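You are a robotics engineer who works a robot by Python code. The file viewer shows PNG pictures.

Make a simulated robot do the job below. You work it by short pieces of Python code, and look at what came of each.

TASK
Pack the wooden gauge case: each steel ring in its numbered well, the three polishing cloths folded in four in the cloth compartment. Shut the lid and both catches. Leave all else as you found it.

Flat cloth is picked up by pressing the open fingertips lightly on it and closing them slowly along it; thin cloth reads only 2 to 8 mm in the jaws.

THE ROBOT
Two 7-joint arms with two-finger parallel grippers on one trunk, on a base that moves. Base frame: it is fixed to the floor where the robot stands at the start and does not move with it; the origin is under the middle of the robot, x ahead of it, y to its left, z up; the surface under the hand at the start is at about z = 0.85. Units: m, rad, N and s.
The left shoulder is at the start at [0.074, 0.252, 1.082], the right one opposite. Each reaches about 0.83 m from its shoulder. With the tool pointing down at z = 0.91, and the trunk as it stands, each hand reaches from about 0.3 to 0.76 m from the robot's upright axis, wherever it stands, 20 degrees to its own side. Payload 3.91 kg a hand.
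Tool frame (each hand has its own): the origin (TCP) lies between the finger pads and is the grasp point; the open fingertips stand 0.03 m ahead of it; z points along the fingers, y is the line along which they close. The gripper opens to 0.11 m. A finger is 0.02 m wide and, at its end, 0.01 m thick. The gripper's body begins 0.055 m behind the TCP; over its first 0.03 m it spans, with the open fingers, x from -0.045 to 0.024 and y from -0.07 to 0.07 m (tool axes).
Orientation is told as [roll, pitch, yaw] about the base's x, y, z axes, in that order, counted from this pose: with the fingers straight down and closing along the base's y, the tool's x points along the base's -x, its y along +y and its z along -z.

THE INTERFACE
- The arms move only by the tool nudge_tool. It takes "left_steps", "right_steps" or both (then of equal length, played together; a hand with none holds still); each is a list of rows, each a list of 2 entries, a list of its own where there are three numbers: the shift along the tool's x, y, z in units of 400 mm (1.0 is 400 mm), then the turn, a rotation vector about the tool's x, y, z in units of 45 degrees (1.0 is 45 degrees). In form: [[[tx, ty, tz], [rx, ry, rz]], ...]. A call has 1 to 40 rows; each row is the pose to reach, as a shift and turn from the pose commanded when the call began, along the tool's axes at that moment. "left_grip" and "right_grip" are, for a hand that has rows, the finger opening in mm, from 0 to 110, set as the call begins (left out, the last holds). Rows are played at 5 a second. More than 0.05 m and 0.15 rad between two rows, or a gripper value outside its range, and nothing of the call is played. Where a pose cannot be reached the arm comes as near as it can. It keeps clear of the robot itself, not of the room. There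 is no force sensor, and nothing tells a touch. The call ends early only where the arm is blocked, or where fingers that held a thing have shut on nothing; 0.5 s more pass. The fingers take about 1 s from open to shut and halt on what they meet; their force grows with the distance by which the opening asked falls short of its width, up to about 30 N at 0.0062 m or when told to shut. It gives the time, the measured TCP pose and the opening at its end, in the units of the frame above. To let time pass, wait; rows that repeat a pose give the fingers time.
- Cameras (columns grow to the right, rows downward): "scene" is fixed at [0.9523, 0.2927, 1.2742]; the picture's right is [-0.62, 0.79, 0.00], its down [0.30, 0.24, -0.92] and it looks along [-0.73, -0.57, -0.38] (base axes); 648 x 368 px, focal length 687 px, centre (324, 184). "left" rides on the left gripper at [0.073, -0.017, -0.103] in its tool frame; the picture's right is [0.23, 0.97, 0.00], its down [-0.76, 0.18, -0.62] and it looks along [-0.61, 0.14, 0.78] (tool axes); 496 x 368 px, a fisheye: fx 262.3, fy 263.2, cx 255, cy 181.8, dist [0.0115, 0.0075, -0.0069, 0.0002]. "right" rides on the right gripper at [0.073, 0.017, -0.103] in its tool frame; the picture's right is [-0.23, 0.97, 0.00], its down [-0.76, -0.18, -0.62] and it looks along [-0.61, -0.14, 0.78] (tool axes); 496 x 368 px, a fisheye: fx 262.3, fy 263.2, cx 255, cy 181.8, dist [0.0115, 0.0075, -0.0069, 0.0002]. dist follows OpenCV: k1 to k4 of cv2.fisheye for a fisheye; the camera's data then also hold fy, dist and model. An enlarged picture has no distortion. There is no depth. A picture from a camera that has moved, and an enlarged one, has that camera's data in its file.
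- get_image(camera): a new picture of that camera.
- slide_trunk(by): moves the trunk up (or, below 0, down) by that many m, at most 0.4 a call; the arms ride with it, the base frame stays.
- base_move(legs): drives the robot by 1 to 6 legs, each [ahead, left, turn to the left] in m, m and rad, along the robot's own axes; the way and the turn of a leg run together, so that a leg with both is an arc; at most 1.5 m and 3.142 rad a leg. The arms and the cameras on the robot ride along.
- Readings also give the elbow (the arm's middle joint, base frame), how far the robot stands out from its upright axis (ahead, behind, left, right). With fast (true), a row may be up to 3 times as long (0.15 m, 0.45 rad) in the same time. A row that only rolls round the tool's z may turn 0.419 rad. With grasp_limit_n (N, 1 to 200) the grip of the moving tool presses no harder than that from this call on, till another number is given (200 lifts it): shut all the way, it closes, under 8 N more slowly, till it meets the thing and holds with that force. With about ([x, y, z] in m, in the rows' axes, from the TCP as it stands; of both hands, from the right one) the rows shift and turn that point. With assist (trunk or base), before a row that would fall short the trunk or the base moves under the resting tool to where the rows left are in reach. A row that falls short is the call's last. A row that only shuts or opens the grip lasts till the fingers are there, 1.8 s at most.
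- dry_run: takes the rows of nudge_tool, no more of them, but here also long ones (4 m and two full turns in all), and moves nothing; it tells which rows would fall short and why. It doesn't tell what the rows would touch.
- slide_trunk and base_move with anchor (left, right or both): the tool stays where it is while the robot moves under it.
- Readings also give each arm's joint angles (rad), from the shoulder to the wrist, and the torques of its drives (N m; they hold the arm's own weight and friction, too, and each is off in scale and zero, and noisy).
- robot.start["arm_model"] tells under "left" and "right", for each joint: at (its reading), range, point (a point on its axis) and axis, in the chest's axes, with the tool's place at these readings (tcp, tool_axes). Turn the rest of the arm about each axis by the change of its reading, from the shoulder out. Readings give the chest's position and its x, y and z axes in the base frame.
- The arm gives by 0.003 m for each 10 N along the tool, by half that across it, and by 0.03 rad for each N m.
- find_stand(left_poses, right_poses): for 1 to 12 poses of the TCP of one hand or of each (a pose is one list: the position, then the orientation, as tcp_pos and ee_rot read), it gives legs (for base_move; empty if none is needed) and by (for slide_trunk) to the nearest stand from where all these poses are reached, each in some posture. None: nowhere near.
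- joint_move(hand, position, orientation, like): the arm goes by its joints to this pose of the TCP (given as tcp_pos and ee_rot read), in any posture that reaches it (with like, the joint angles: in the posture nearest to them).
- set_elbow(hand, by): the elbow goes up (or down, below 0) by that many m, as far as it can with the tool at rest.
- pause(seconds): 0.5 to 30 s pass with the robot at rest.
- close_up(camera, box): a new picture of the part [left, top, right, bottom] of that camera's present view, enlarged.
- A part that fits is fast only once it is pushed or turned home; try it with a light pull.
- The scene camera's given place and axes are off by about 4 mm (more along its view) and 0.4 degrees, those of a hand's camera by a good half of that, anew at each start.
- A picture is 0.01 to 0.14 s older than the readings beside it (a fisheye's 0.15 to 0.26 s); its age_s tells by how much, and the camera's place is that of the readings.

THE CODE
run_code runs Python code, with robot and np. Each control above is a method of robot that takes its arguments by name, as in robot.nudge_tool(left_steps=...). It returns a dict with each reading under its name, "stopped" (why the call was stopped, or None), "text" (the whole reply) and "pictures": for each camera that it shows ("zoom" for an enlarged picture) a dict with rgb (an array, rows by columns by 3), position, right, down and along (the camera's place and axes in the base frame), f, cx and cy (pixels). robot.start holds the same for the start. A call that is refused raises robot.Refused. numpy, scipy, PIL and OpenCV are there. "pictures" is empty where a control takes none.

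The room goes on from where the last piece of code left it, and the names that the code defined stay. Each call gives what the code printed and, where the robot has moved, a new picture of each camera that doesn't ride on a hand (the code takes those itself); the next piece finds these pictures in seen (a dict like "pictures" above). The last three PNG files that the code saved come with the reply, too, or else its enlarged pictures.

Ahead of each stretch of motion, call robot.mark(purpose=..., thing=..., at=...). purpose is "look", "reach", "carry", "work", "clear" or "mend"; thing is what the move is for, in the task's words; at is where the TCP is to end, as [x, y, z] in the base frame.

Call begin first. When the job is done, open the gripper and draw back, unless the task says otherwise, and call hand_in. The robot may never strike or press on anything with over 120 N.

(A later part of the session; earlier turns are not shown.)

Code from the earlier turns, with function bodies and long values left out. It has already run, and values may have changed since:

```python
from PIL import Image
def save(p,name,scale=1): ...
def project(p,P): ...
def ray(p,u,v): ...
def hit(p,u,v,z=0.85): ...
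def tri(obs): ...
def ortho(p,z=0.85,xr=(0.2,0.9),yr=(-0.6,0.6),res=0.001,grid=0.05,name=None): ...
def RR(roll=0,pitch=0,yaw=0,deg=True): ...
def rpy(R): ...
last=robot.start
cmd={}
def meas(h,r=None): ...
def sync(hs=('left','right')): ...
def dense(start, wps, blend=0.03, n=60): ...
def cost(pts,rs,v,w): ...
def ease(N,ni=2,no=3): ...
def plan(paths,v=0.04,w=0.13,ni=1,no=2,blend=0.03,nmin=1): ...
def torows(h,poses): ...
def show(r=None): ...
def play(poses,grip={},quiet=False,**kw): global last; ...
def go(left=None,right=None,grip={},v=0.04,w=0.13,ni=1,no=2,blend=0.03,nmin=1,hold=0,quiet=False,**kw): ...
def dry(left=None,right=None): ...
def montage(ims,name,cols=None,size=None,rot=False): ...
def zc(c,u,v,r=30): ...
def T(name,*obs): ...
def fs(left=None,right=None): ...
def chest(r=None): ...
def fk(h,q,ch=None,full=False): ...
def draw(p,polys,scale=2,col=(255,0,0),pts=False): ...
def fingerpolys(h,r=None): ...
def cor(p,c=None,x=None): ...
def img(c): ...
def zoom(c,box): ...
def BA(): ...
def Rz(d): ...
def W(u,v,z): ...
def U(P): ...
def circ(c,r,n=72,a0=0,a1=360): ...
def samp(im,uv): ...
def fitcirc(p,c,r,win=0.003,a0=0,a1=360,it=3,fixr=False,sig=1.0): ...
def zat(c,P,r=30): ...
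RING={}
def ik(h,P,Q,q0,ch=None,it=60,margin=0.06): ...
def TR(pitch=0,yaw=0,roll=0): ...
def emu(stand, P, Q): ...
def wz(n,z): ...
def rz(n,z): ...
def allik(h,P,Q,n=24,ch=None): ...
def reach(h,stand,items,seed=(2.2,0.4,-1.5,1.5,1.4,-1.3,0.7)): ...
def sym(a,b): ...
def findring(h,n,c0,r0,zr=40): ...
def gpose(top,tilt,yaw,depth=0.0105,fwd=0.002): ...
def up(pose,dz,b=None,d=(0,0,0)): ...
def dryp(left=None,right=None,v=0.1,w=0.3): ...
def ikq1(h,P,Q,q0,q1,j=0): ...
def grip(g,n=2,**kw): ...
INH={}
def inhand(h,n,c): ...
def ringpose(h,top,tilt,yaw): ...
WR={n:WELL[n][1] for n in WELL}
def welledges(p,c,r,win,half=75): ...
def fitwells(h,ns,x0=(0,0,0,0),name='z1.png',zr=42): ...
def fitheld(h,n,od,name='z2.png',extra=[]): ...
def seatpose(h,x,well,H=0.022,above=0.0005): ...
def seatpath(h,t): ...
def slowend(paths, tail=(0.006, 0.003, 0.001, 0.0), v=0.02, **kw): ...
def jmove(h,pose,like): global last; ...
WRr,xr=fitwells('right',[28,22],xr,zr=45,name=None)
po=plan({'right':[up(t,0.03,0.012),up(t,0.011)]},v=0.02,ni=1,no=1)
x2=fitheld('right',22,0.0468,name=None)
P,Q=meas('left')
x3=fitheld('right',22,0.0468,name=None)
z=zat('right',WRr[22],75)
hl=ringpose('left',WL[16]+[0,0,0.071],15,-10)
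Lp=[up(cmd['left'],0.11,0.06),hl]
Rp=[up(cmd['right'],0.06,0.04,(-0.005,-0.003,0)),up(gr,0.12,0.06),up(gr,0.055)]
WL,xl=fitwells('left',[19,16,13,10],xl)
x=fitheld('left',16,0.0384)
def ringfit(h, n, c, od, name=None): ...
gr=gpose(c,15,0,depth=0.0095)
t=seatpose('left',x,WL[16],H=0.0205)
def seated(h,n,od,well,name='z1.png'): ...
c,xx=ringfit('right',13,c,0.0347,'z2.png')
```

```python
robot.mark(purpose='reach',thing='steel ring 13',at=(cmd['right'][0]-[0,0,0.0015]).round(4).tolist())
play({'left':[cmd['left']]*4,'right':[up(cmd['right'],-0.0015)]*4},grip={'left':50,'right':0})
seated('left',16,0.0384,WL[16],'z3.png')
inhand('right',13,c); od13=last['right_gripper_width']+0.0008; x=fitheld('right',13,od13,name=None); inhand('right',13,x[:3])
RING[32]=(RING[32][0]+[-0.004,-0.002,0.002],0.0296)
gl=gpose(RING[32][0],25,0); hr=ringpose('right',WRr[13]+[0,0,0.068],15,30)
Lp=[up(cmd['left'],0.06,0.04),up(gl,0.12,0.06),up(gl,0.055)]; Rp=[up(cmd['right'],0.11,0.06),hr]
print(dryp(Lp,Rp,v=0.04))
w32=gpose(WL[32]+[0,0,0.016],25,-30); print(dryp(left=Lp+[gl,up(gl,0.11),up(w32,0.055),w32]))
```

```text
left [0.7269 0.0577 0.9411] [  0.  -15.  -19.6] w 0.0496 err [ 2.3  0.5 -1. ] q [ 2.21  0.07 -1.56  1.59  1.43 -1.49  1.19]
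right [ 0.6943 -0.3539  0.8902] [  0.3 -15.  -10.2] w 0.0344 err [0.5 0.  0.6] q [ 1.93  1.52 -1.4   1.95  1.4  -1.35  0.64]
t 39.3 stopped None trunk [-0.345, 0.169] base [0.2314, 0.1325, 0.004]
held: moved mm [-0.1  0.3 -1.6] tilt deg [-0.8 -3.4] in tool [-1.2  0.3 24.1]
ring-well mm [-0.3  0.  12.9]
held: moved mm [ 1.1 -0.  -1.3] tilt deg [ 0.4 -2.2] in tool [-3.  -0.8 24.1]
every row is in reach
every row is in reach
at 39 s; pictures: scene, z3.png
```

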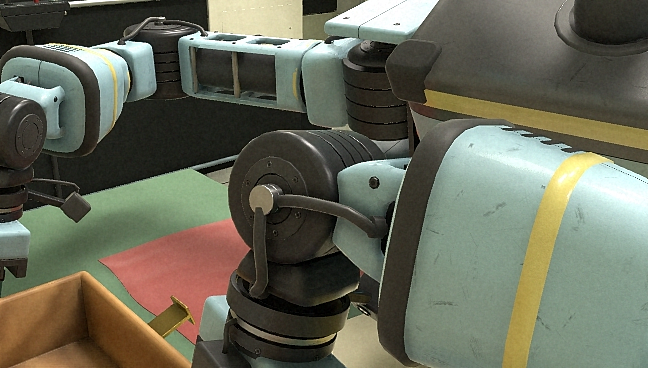

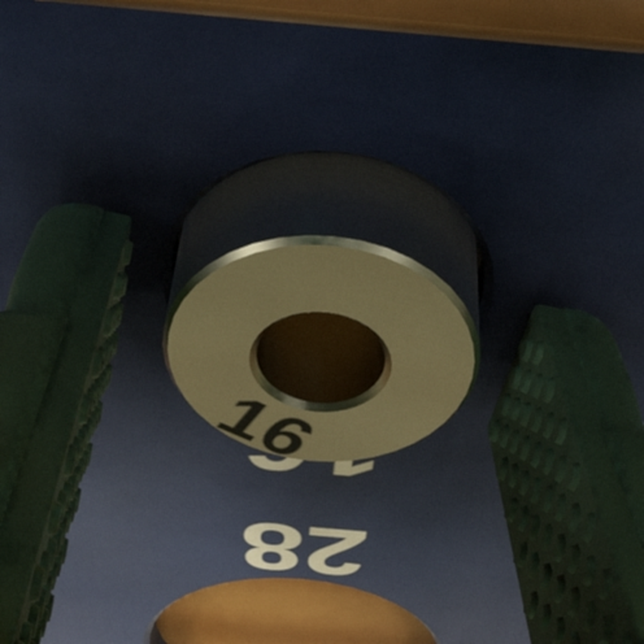

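```python
robot.mark(purpose='carry',thing='steel ring 13 to its well',at=(hr[0]-[0,0,0.055]).round(4).tolist())
go(Lp,Rp,v=0.04,grip={'left':80})
WRr,xr=fitwells('right',[19,13,10],xr); x=fitheld('right',13,od13)
c,xx=ringfit('left',32,RING[32][0],0.0595,'z3.png'); print(c,xx)
```

```text
left [0.7814 0.3672 0.9441] [  0.  -25.1  -9.9] w 0.0796 err [1.  0.9 0.2] q [ 2.17  0.92 -1.52  1.99  1.29 -1.37  0.91]
right [0.7385 0.1374 0.9998] [ -0.1 -14.8  20. ] w 0.0344 err [0.2 0.6 0. ] q [ 2.26  0.26 -1.43  1.7   1.5  -1.61  1.09]
t 43.2 stopped None trunk [-0.345, 0.169] base [0.2314, 0.1325, 0.004]
wells shift uvz mm [-3.6 -3.4  2.4] yaw 0.3 res 0.16 {19: 50, 13: 50, 10: 50}
held: moved mm [ 0.2  0.3 -0.7] tilt deg [ 0.6 -2.5] in tool [-3.1 -0.6 24.8]
32 c [0.7875 0.3612 0.868 ] OD 58.6 ID 32.1 dc [-0.3  0.   0. ] e 0.19
held: moved mm [ 1.9 -0.  -2.3] tilt deg [-0.2 -1.4] in tool [25.2 -4.6 74.8]
[0.78754611 0.36121322 0.868     ] [ 0.78941614  0.36116452  0.86567216 -0.00422599 -0.02375019]
at 43 s; pictures: scene, z1.png, z2.png, z3.png
```

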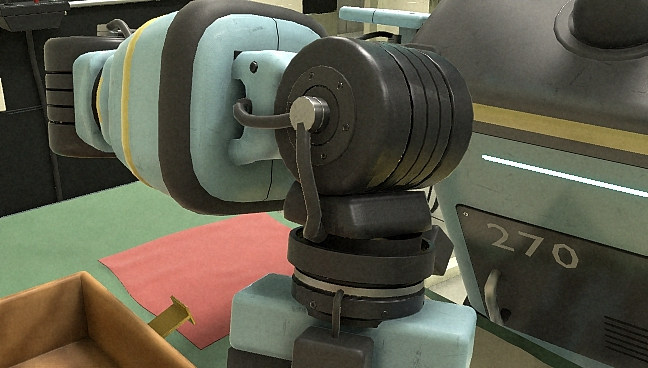

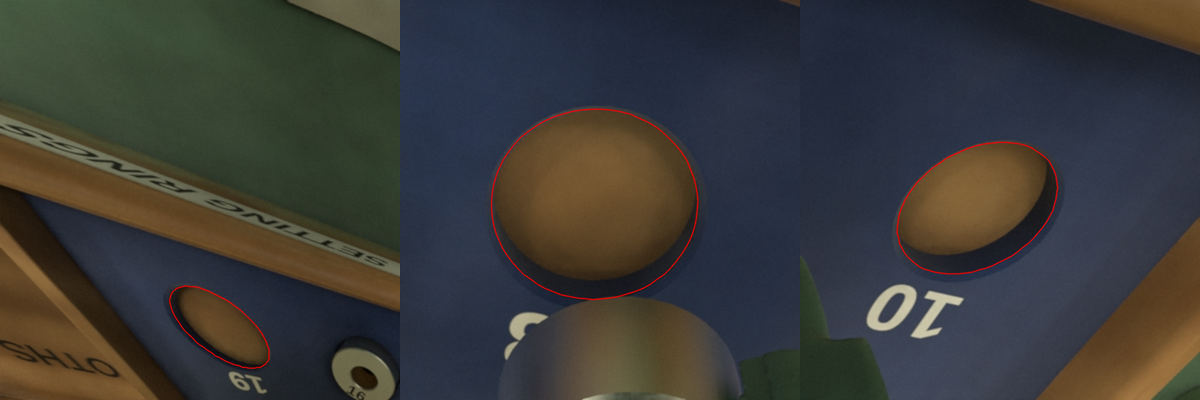

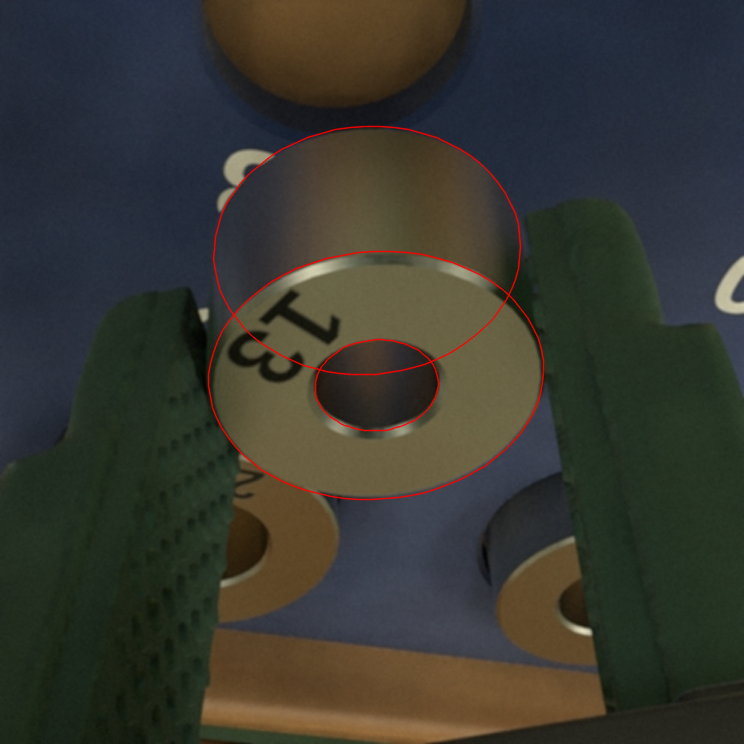

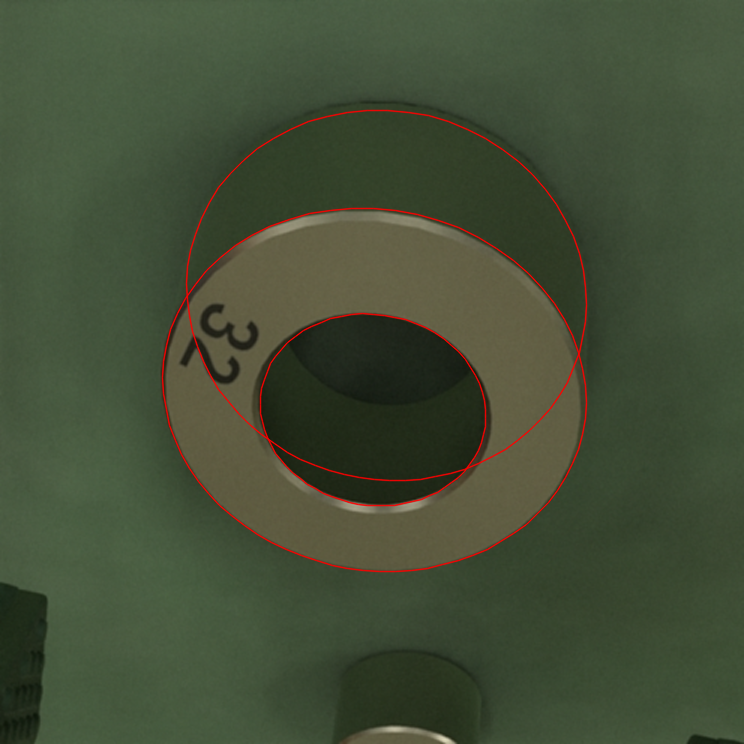

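```python
od13=0.0347
WRr,xr=fitwells('right',[13,10],xr,name=None); x=fitheld('right',13,od13,name=None)
c=(c+xx[:3])/2; RING[32]=(c,0.0295); gl=gpose(c,25,0,depth=0.0125,fwd=0.0015)
t=seatpose('right',x,WRr[13],H=0.0195)
slowend({'right':seatpath('right',t),'left':[gl]})
seated('right',13,od13,WRr[13])
inhand('left',32,c); x=fitheld('left',32,0.059)
```

```text
wells shift uvz mm [-3.4 -2.8  1.3] yaw 0.32 res 0.05 {13: 50, 10: 50}
held: moved mm [-1.2  0.   0.7] tilt deg [ 0.5 -2.7] in tool [-2.1 -0.3 23.1]
delta mm [  0.5  -1.4 -55.6]
left [0.778  0.3642 0.886 ] [  0.  -25.1  -9.9] w 0.0796 err [0.5 1.1 0.2] q [ 2.07  0.93 -1.58  2.    1.17 -1.27  0.96]
right [0.7396 0.1354 0.9439] [ -0.1 -14.8  19.9] w 0.0344 err [ 0.9  0.  -0.3] q [ 2.17  0.28 -1.49  1.74  1.4  -1.54  1.12]
t 45.1 stopped None trunk [-0.345, 0.169] base [0.2314, 0.1325, 0.004]
held: moved mm [-1.2  0.4  1. ] tilt deg [ 0.4 -2.9] in tool [-2.2 -0.  22.9]
ring-well mm [ 0.1 -0.3 14.1]
held: moved mm [-0.8  0.1  0.6] tilt deg [-0.2 -1.4] in tool [-1.3 -1.2 21. ]
at 45 s; pictures: scene, z1.png, z2.png
```

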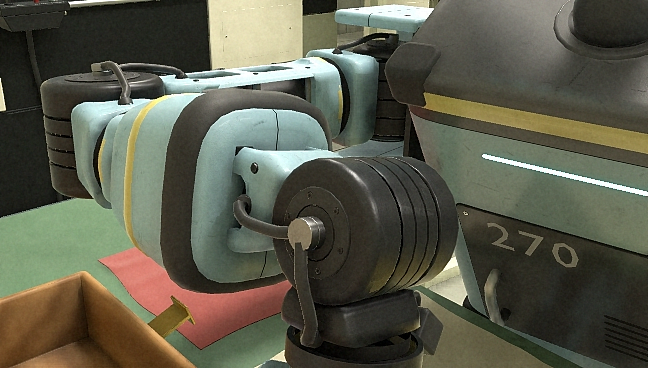

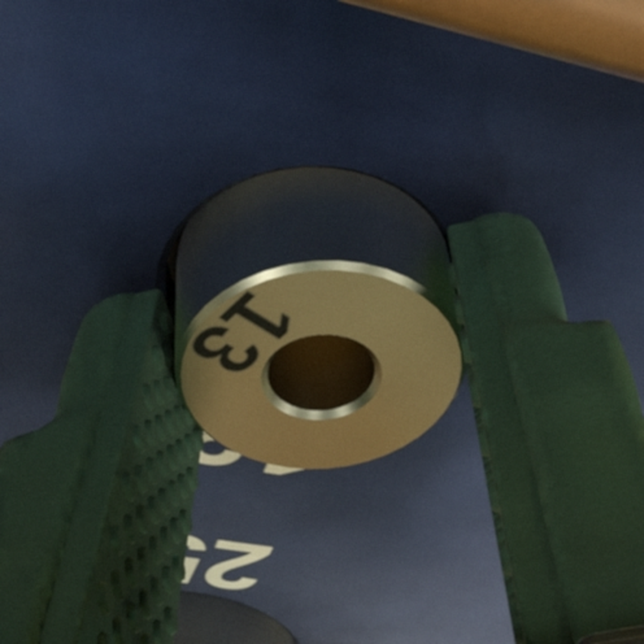

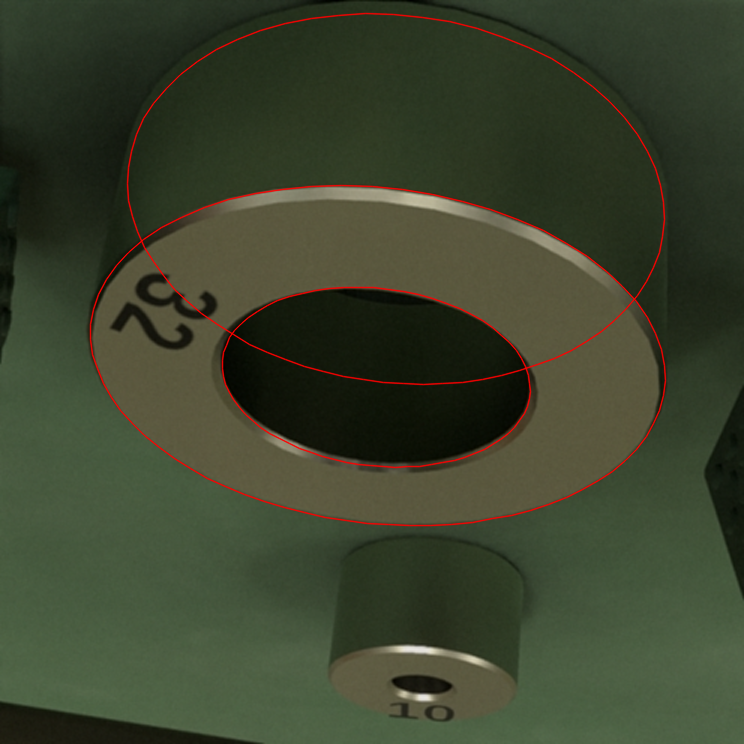

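```python
robot.mark(purpose='reach',thing='steel ring 32',at=cmd['left'][0].round(4).tolist())
grip({'left':0,'right':46},n=1)
seated('right',13,od13,WRr[13],'z3.png')
od32=last['left_gripper_width']+0.0006; x=fitheld('left',32,od32,name=None); inhand('left',32,x[:3])
RING[28]=(RING[28][0]+[-0.004,0.001,0.004],0.0273)
gr=gpose(RING[28][0],20,-5); hl=ringpose('left',WL[32]+[0,0,0.073],25,-30)
Rp=[up(cmd['right'],0.06,0.04),(W(0.78,-0.20,1.02),TR(-20,0),0.07),up(gr,0.06)]; Lp=[up(cmd['left'],0.115,0.06),hl]
txt=dryp(Lp,Rp,v=0.04); print(txt); assert 'every row' in txt and last['left_gripper_width']>0.055
robot.mark(purpose='carry',thing='steel ring 32 to its well',at=(hl[0]-[0,0,0.055]).round(4).tolist())
go(Lp,Rp,v=0.037,grip={'right':74})
WL,xl=fitwells('left',[32,28,19],xl); x=fitheld('left',32,od32)
pr6=img('right'); save(pr6,'r.png',2)
```

```text
left [0.7776 0.3643 0.8862] [  0.  -25.1  -9.5] w 0.0568 err [0.1 1.2 0.4] q [ 2.07  0.92 -1.58  2.    1.17 -1.28  0.97]
right [0.7395 0.1355 0.9439] [ -0.1 -14.8  19.9] w 0.0464 err [ 0.8  0.1 -0.3] q [ 2.17  0.28 -1.49  1.74  1.4  -1.54  1.12]
t 46.3 stopped None trunk [-0.345, 0.169] base [0.2314, 0.1325, 0.004]
held: moved mm [-1.3  0.3 -0.6] tilt deg [ 0.5 -3. ] in tool [-1.7 -0.1 24.4]
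ring-well mm [-0.  -0.4 12.4]
held: moved mm [-4.3  1.8  3.3] tilt deg [-0.6 -1. ] in tool [ 1.  -0.1 17. ]
every row is in reach
left [ 0.8129 -0.038   0.9932] [  0.1 -24.8 -39.7] w 0.0568 err [ 2.3  0.7 -0.9] q [ 2.24 -0.2  -1.47  1.02  1.41 -1.33  0.55]
right [ 0.8174 -0.3997  0.9511] [ -0.2 -20.  -14.7] w 0.0744 err [ 0.4  0.8 -0. ] q [ 2.11  1.21 -1.42  1.43  1.38 -1.41  0.48]
t 50.7 stopped None trunk [-0.345, 0.169] base [0.2314, 0.1325, 0.004]
wells shift uvz mm [-2.7 -4.3 -2. ] yaw 0.01 res 0.05 {32: 50, 28: 50, 19: 0}
held: moved mm [ 0.3 -0.1  0. ] tilt deg [ 0.  -0.3] in tool [ 0.8  0.  17.1]
at 51 s; pictures: scene, z1.png, z2.png, r.png
```

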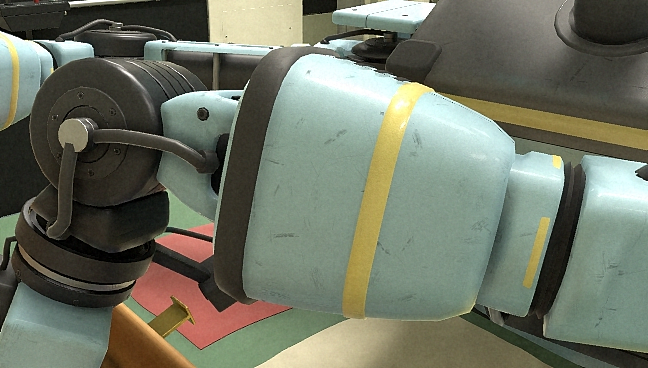

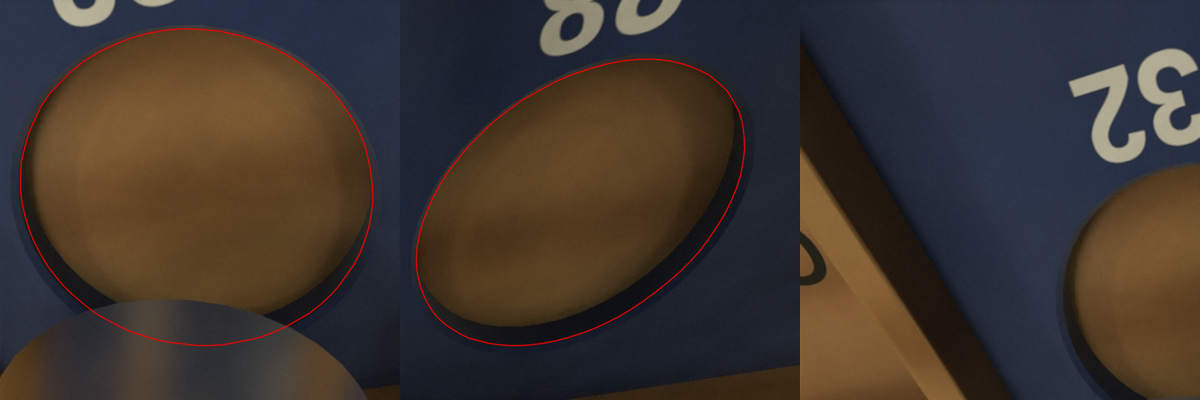

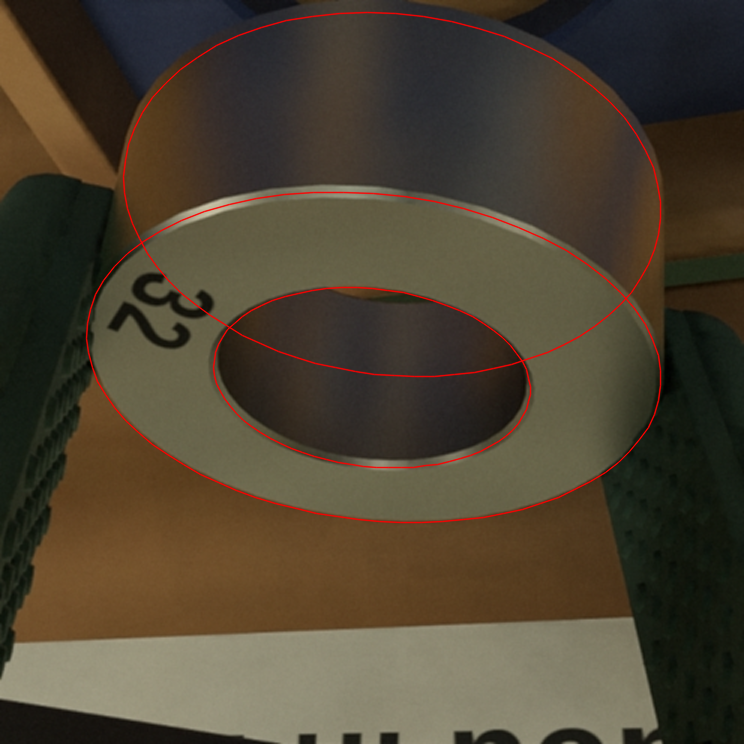

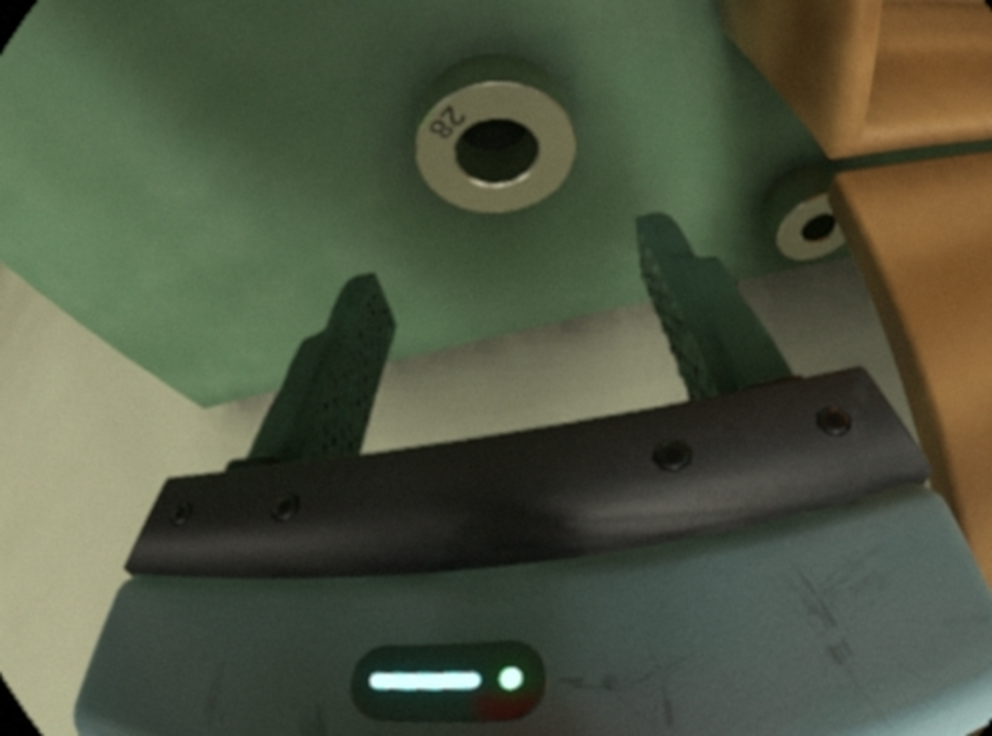

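```python
P,Q=meas('left'); INH['left']=(32,np.array([-0.0006,0,0.0198])); od32=0.0584
x=fitheld('left',32,od32)
c28,xx=ringfit('right',28,RING[28][0],0.0545); print(c28,xx)
z19=zoom('right',[360,50,460,150]); c=hit(pr6,409,114,0.869); c19,r,e=fitcirc(z19,c,0.0212,0.003,a0=170,a1=400,fixr=False); ci,ri,e2=fitcirc(z19,c19,0.0095,0.002)
print('19',c19,U(c19),r,U(ci),ri)
Image.fromarray(draw(z19,[circ(c19,r),circ(ci,ri)],2)).save('z1.png')
zl=zoom('right',[380,60,496,260]); save(zl,'z3.png',1.5)
```

```text
held: moved mm [-0.5  0.9  0.5] tilt deg [-0.5 -0.9] in tool [ 0.1  0.3 18.9]
28 c [ 0.8234 -0.4013  0.87  ] OD 55.8 ID 28.7 dc [-0.2  0.1  0. ] e 0.10
held: moved mm [-2.5  1.   3.5] tilt deg [-0.2 -1.5] in tool [23.2  0.5 74.1]
[ 0.82338559 -0.40134126  0.87      ] [ 0.82090773 -0.40038558  0.8735038  -0.00393927 -0.02597163]
19 [ 0.92524335 -0.28680905  0.869     ] [ 0.96099069 -0.12178495  0.869     ] 0.02224003284727108 [ 0.96099867 -0.12228391  0.869     ] 0.009435640774280961
at 51 s; pictures: z2.png, z1.png, z3.png
```

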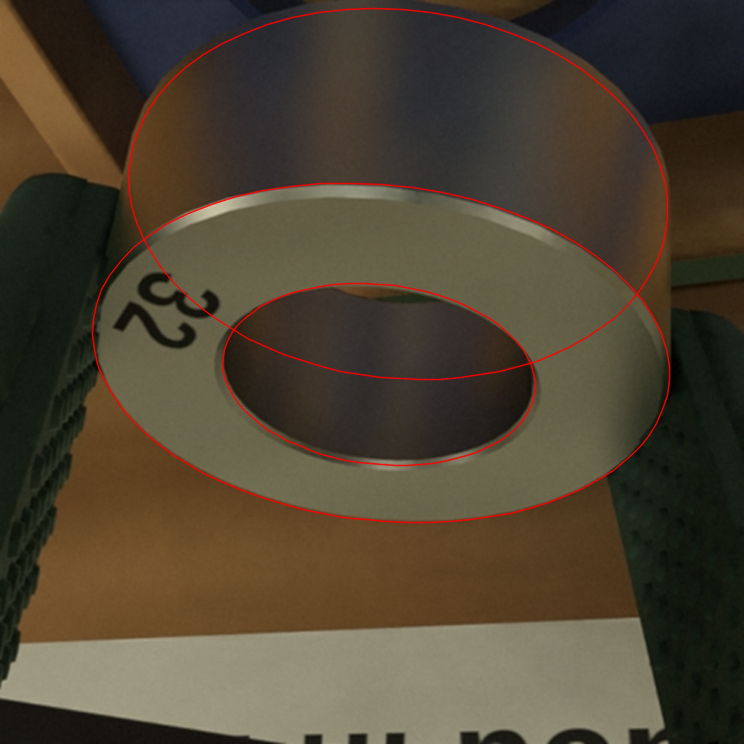

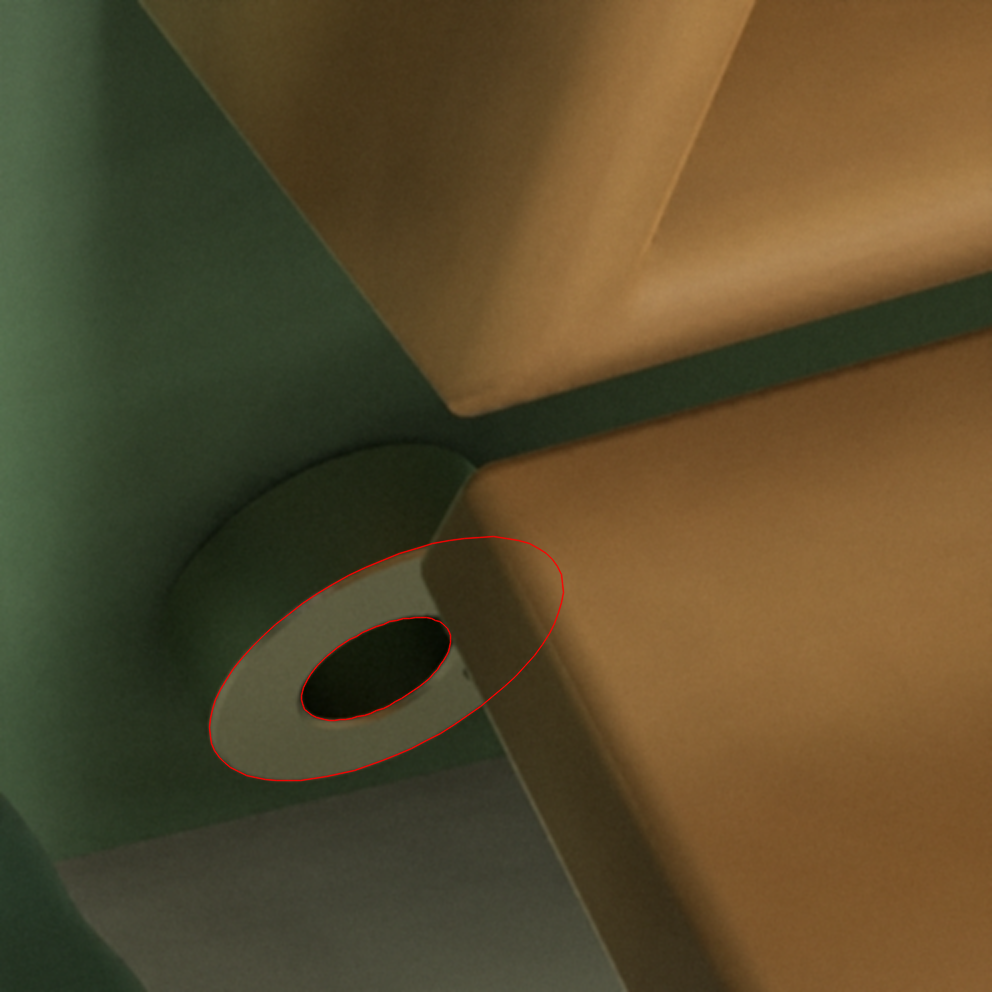

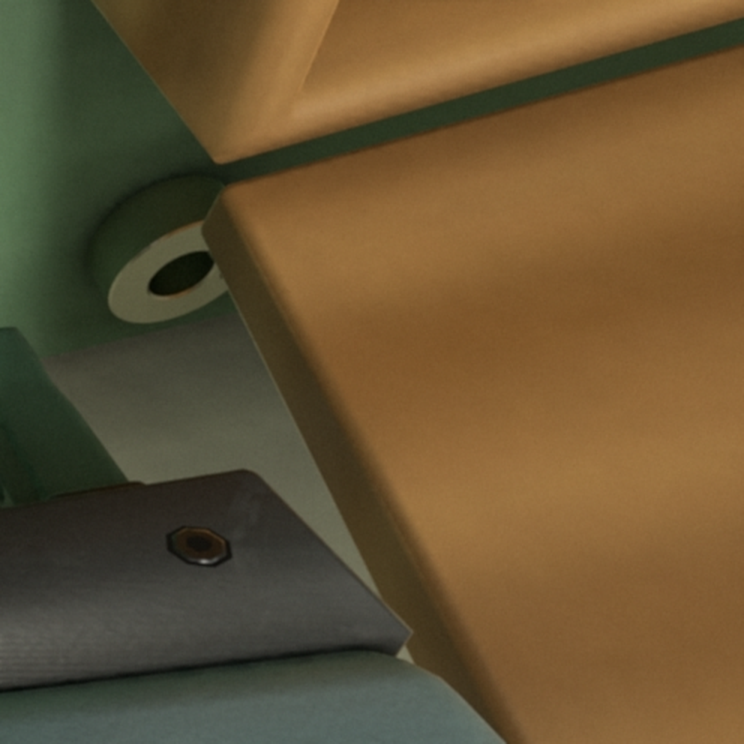

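```python
c28=c28+(xx[:3]-c28)*0.6; RING[28]=(c28,0.0273); gr=gpose(c28,20,-5,depth=0.0115,fwd=0.0015)
t=seatpose('left',x,WL[32],H=0.023)
slowend({'left':seatpath('left',t),'right':[gr]})
seated('left',32,od32,WL[32])
inhand('right',28,c28); x=fitheld('right',28,0.0547)
pr7=img('right'); save(pr7,'r.png',2)
```

```text
delta mm [ -5.4   0.4 -53.5]
left [ 0.8078 -0.0372  0.9396] [  0.  -24.9 -39.7] w 0.0568 err [ 2.6  1.1 -1. ] q [ 2.15 -0.18 -1.53  1.09  1.35 -1.25  0.61]
right [ 0.814  -0.3978  0.8923] [ -0.1 -20.  -14.8] w 0.0744 err [0.6 0.7 0.1] q [ 1.99  1.23 -1.44  1.46  1.35 -1.28  0.52]
t 52.7 stopped None trunk [-0.345, 0.169] base [0.2314, 0.1325, 0.004]
held: moved mm [-0.7  0.7  0.4] tilt deg [-0.6 -0.9] in tool [ 0.1  0.1 19. ]
ring-well mm [-0.1  0.2 17.3]
held: moved mm [ 0.   0.7 -0.1] tilt deg [-0.3 -1.6] in tool [-0.8 -0.2 21.9]
at 53 s; pictures: scene, z1.png, z2.png, r.png
```

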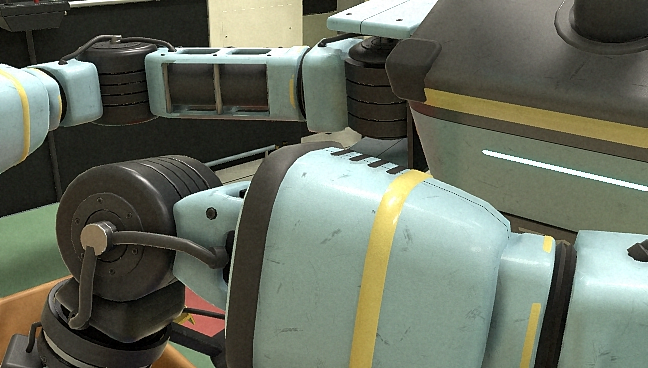

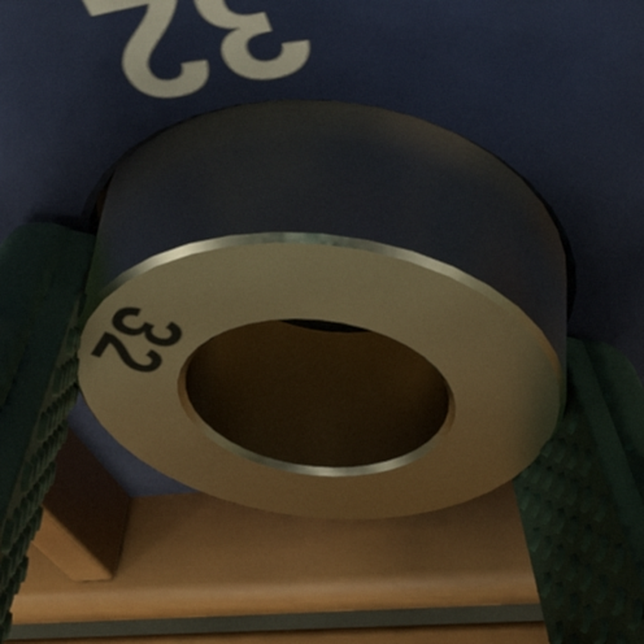

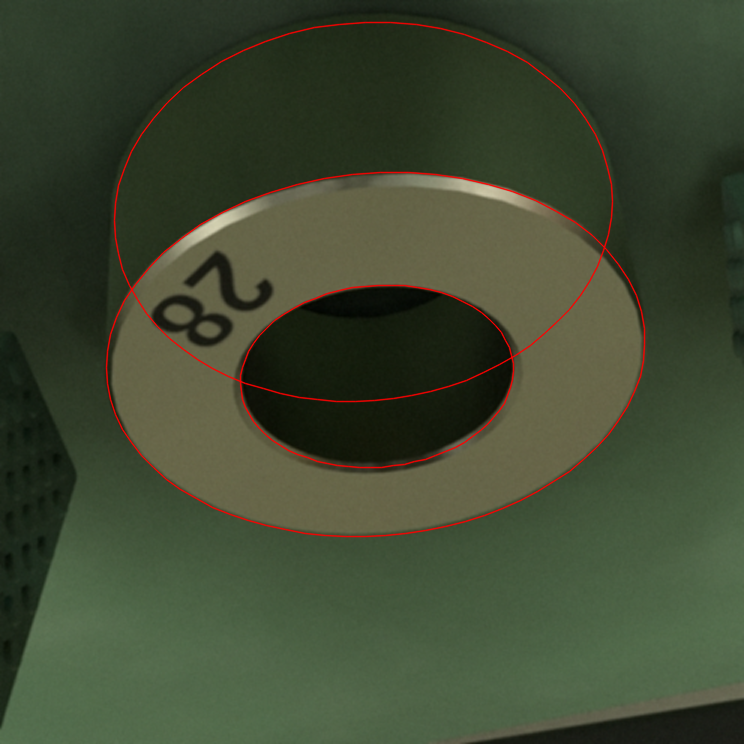

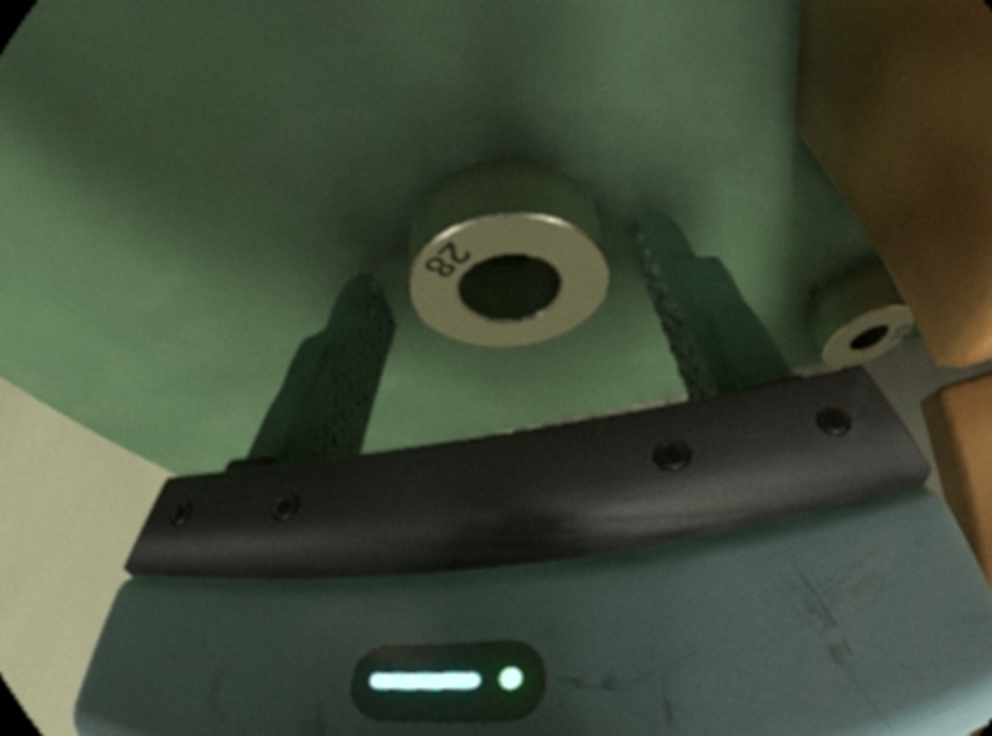

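```python
z19b=zoom('right',[390,115,496,221]); c=hit(pr7,434,168,0.87); ci2,ri,e2=fitcirc(z19b,c,0.0095,0.003)
X19,e=tri([(z19b,*project(z19b,ci2)),(z19,*project(z19,ci))]); print('ring19',U(X19),e)
Image.fromarray(draw(z19b,[circ(X19,0.0212),circ(X19,0.0095)],2)).save('z3.png')
robot.mark(purpose='reach',thing='steel ring 28',at=cmd['right'][0].round(4).tolist())
grip({'left':66,'right':0},n=1)
seated('left',32,od32,WL[32],'z0.png')
od28=0.0547; x=fitheld('right',28,od28,name=None); inhand('right',28,x[:3])
RING[10]=(RING[10][0]+[-0.006,-0.005,-0.002],0.0153)
gl=gpose(RING[10][0],15,5); hr=ringpose('right',WRr[28]+[0,0,0.071],20,25)
Lp=[up(cmd['left'],0.06,0.04,(-0.008,0.004,0)),(W(0.78,0.48,1.0),TR(-17,0),0.06),up(gl,0.055)]; Rp=[up(cmd['right'],0.05,0.03),(W(0.79,-0.22,1.005),TR(-20,0),0.06),hr]
txt=dryp(Lp,Rp,v=0.04); print(txt); assert 'every row' in txt and last['right_gripper_width']>0.05
robot.mark(purpose='carry',thing='steel ring 28 to its well',at=(hr[0]-[0,0,0.055]).round(4).tolist())
go(Lp,Rp,v=0.037)
WRr,xr=fitwells('right',[28],xr); x=fitheld('right',28,od28)
```

```text
ring19 [ 0.95881424 -0.1231112   0.87067264] [array([-1.5,  0.5]), array([ 1.4, -0.7])]
left [ 0.8084 -0.0371  0.9397] [  0.  -24.9 -39.7] w 0.0656 err [ 3.2  1.2 -0.9] q [ 2.15 -0.18 -1.53  1.09  1.35 -1.25  0.6 ]
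right [ 0.8139 -0.398   0.8923] [ -0.2 -20.  -14.8] w 0.0544 err [0.5 0.5 0.1] q [ 1.98  1.23 -1.44  1.46  1.36 -1.28  0.52]
t 53.7 stopped None trunk [-0.345, 0.169] base [0.2314, 0.1325, 0.004]
held: moved mm [-1.5  0.6 -1.3] tilt deg [-0.7 -1. ] in tool [ 1.4 -0.5 20.4]
ring-well mm [-0.3  0.3 15.7]
held: moved mm [-0.2  0.4  0.7] tilt deg [ 0.  -1.3] in tool [-1.  -0.5 21.1]
every row is in reach
left [0.8722 0.3722 0.94  ] [  0.2 -14.9  -4.8] w 0.0656 err [ 0.7  1.4 -0.1] q [ 2.16  0.66 -1.51  1.43  1.43 -1.46  0.69]
right [0.8221 0.0391 0.9987] [  0.1 -20.2  14.9] w 0.0544 err [ 1.  -0.1 -0.1] q [ 2.22  0.48 -1.43  1.62  1.4  -1.53  0.89]
t 57.7 stopped None trunk [-0.345, 0.169] base [0.2314, 0.1325, 0.004]
wells shift uvz mm [-3.5 -4.9  2. ] yaw 0.0 res 0.03 {28: 50}
held: moved mm [-0.1  0.5 -0.6] tilt deg [ 0.9 -1.5] in tool [-0.8  0.  21.7]
at 58 s; pictures: scene, z0.png, z1.png, z2.png
```

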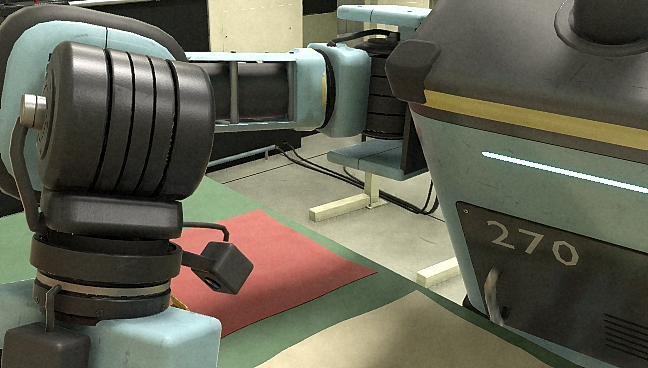

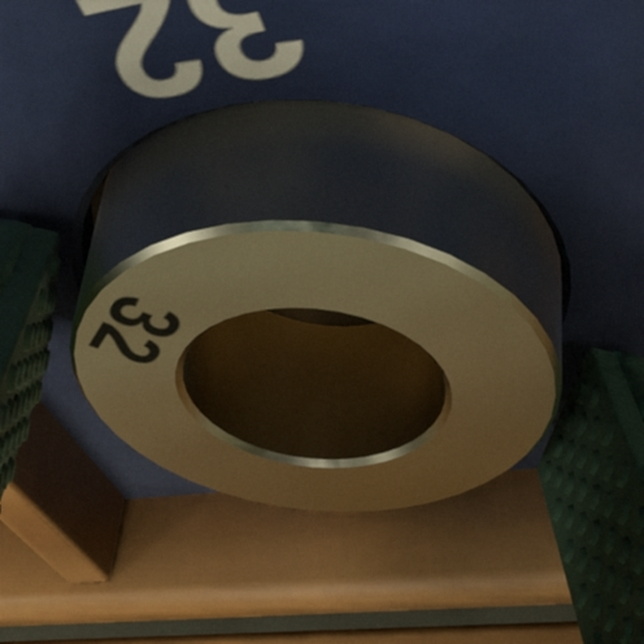

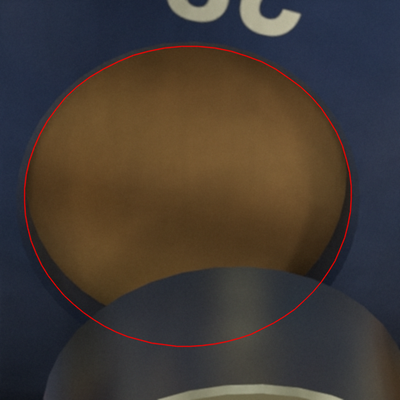

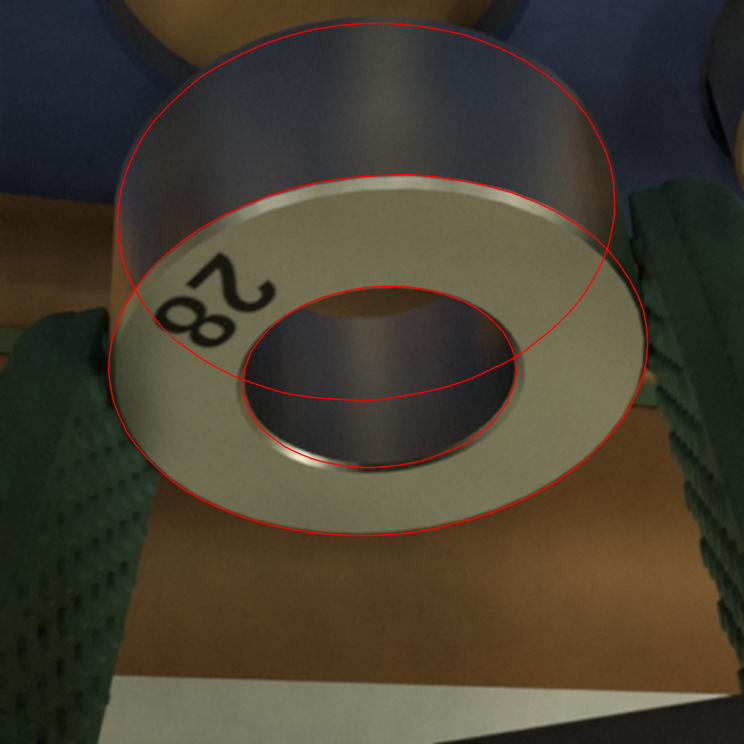

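```python
c10,xx=ringfit('left',10,RING[10][0],0.0306,'z3.png'); print(c10,xx)
gl=gpose(c10,15,5,depth=0.0098,fwd=0.002)
x[:3]+=np.array([-0.0004,-0.0001,0.0004])
t=seatpose('right',x,WRr[28],H=0.0218)
slowend({'right':seatpath('right',t),'left':[gl]},grip={'left':50})
seated('right',28,od28,WRr[28])
c10,xx=ringfit('left',10,c10,0.0306,'z2.png')
```

```text
10 c [0.878  0.3718 0.864 ] OD 30.5 ID 10.3 dc [-0. -0.  0.] e 0.18
held: moved mm [-0.  0.  0.] tilt deg [-1.  -2.2] in tool [13.9 -0.1 74.9]
[0.87803354 0.37180701 0.864     ] [ 0.87799539  0.37184147  0.86400468 -0.01802563 -0.03765037]
delta mm [ -2.1  -3.1 -53.7]
left [0.8735 0.3739 0.8857] [  0.2 -14.9  -4.8] w 0.0496 err [ 1.2  1.6 -0.1] q [ 2.08  0.67 -1.56  1.44  1.38 -1.36  0.7 ]
right [0.8198 0.0357 0.9455] [  0.1 -20.2  14.8] w 0.0544 err [ 0.8 -0.4  0.4] q [ 2.13  0.5  -1.46  1.67  1.32 -1.47  0.92]
t 59.7 stopped None trunk [-0.345, 0.169] base [0.2314, 0.1325, 0.004]
held: moved mm [-0.5  0.6 -0.4] tilt deg [ 0.8 -1.3] in tool [-0.5  0.2 21.4]
ring-well mm [-0.5 -0.4 16.6]
10 c [0.8776 0.3718 0.864 ] OD 30.6 ID 10.0 dc [-0.  -0.1  0. ] e 0.26
held: moved mm [ 0.4  0.  -0.3] tilt deg [-0.6 -2.7] in tool [ 1.1 -1.7 22.5]
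at 60 s; pictures: scene, z3.png, z1.png, z2.png
```

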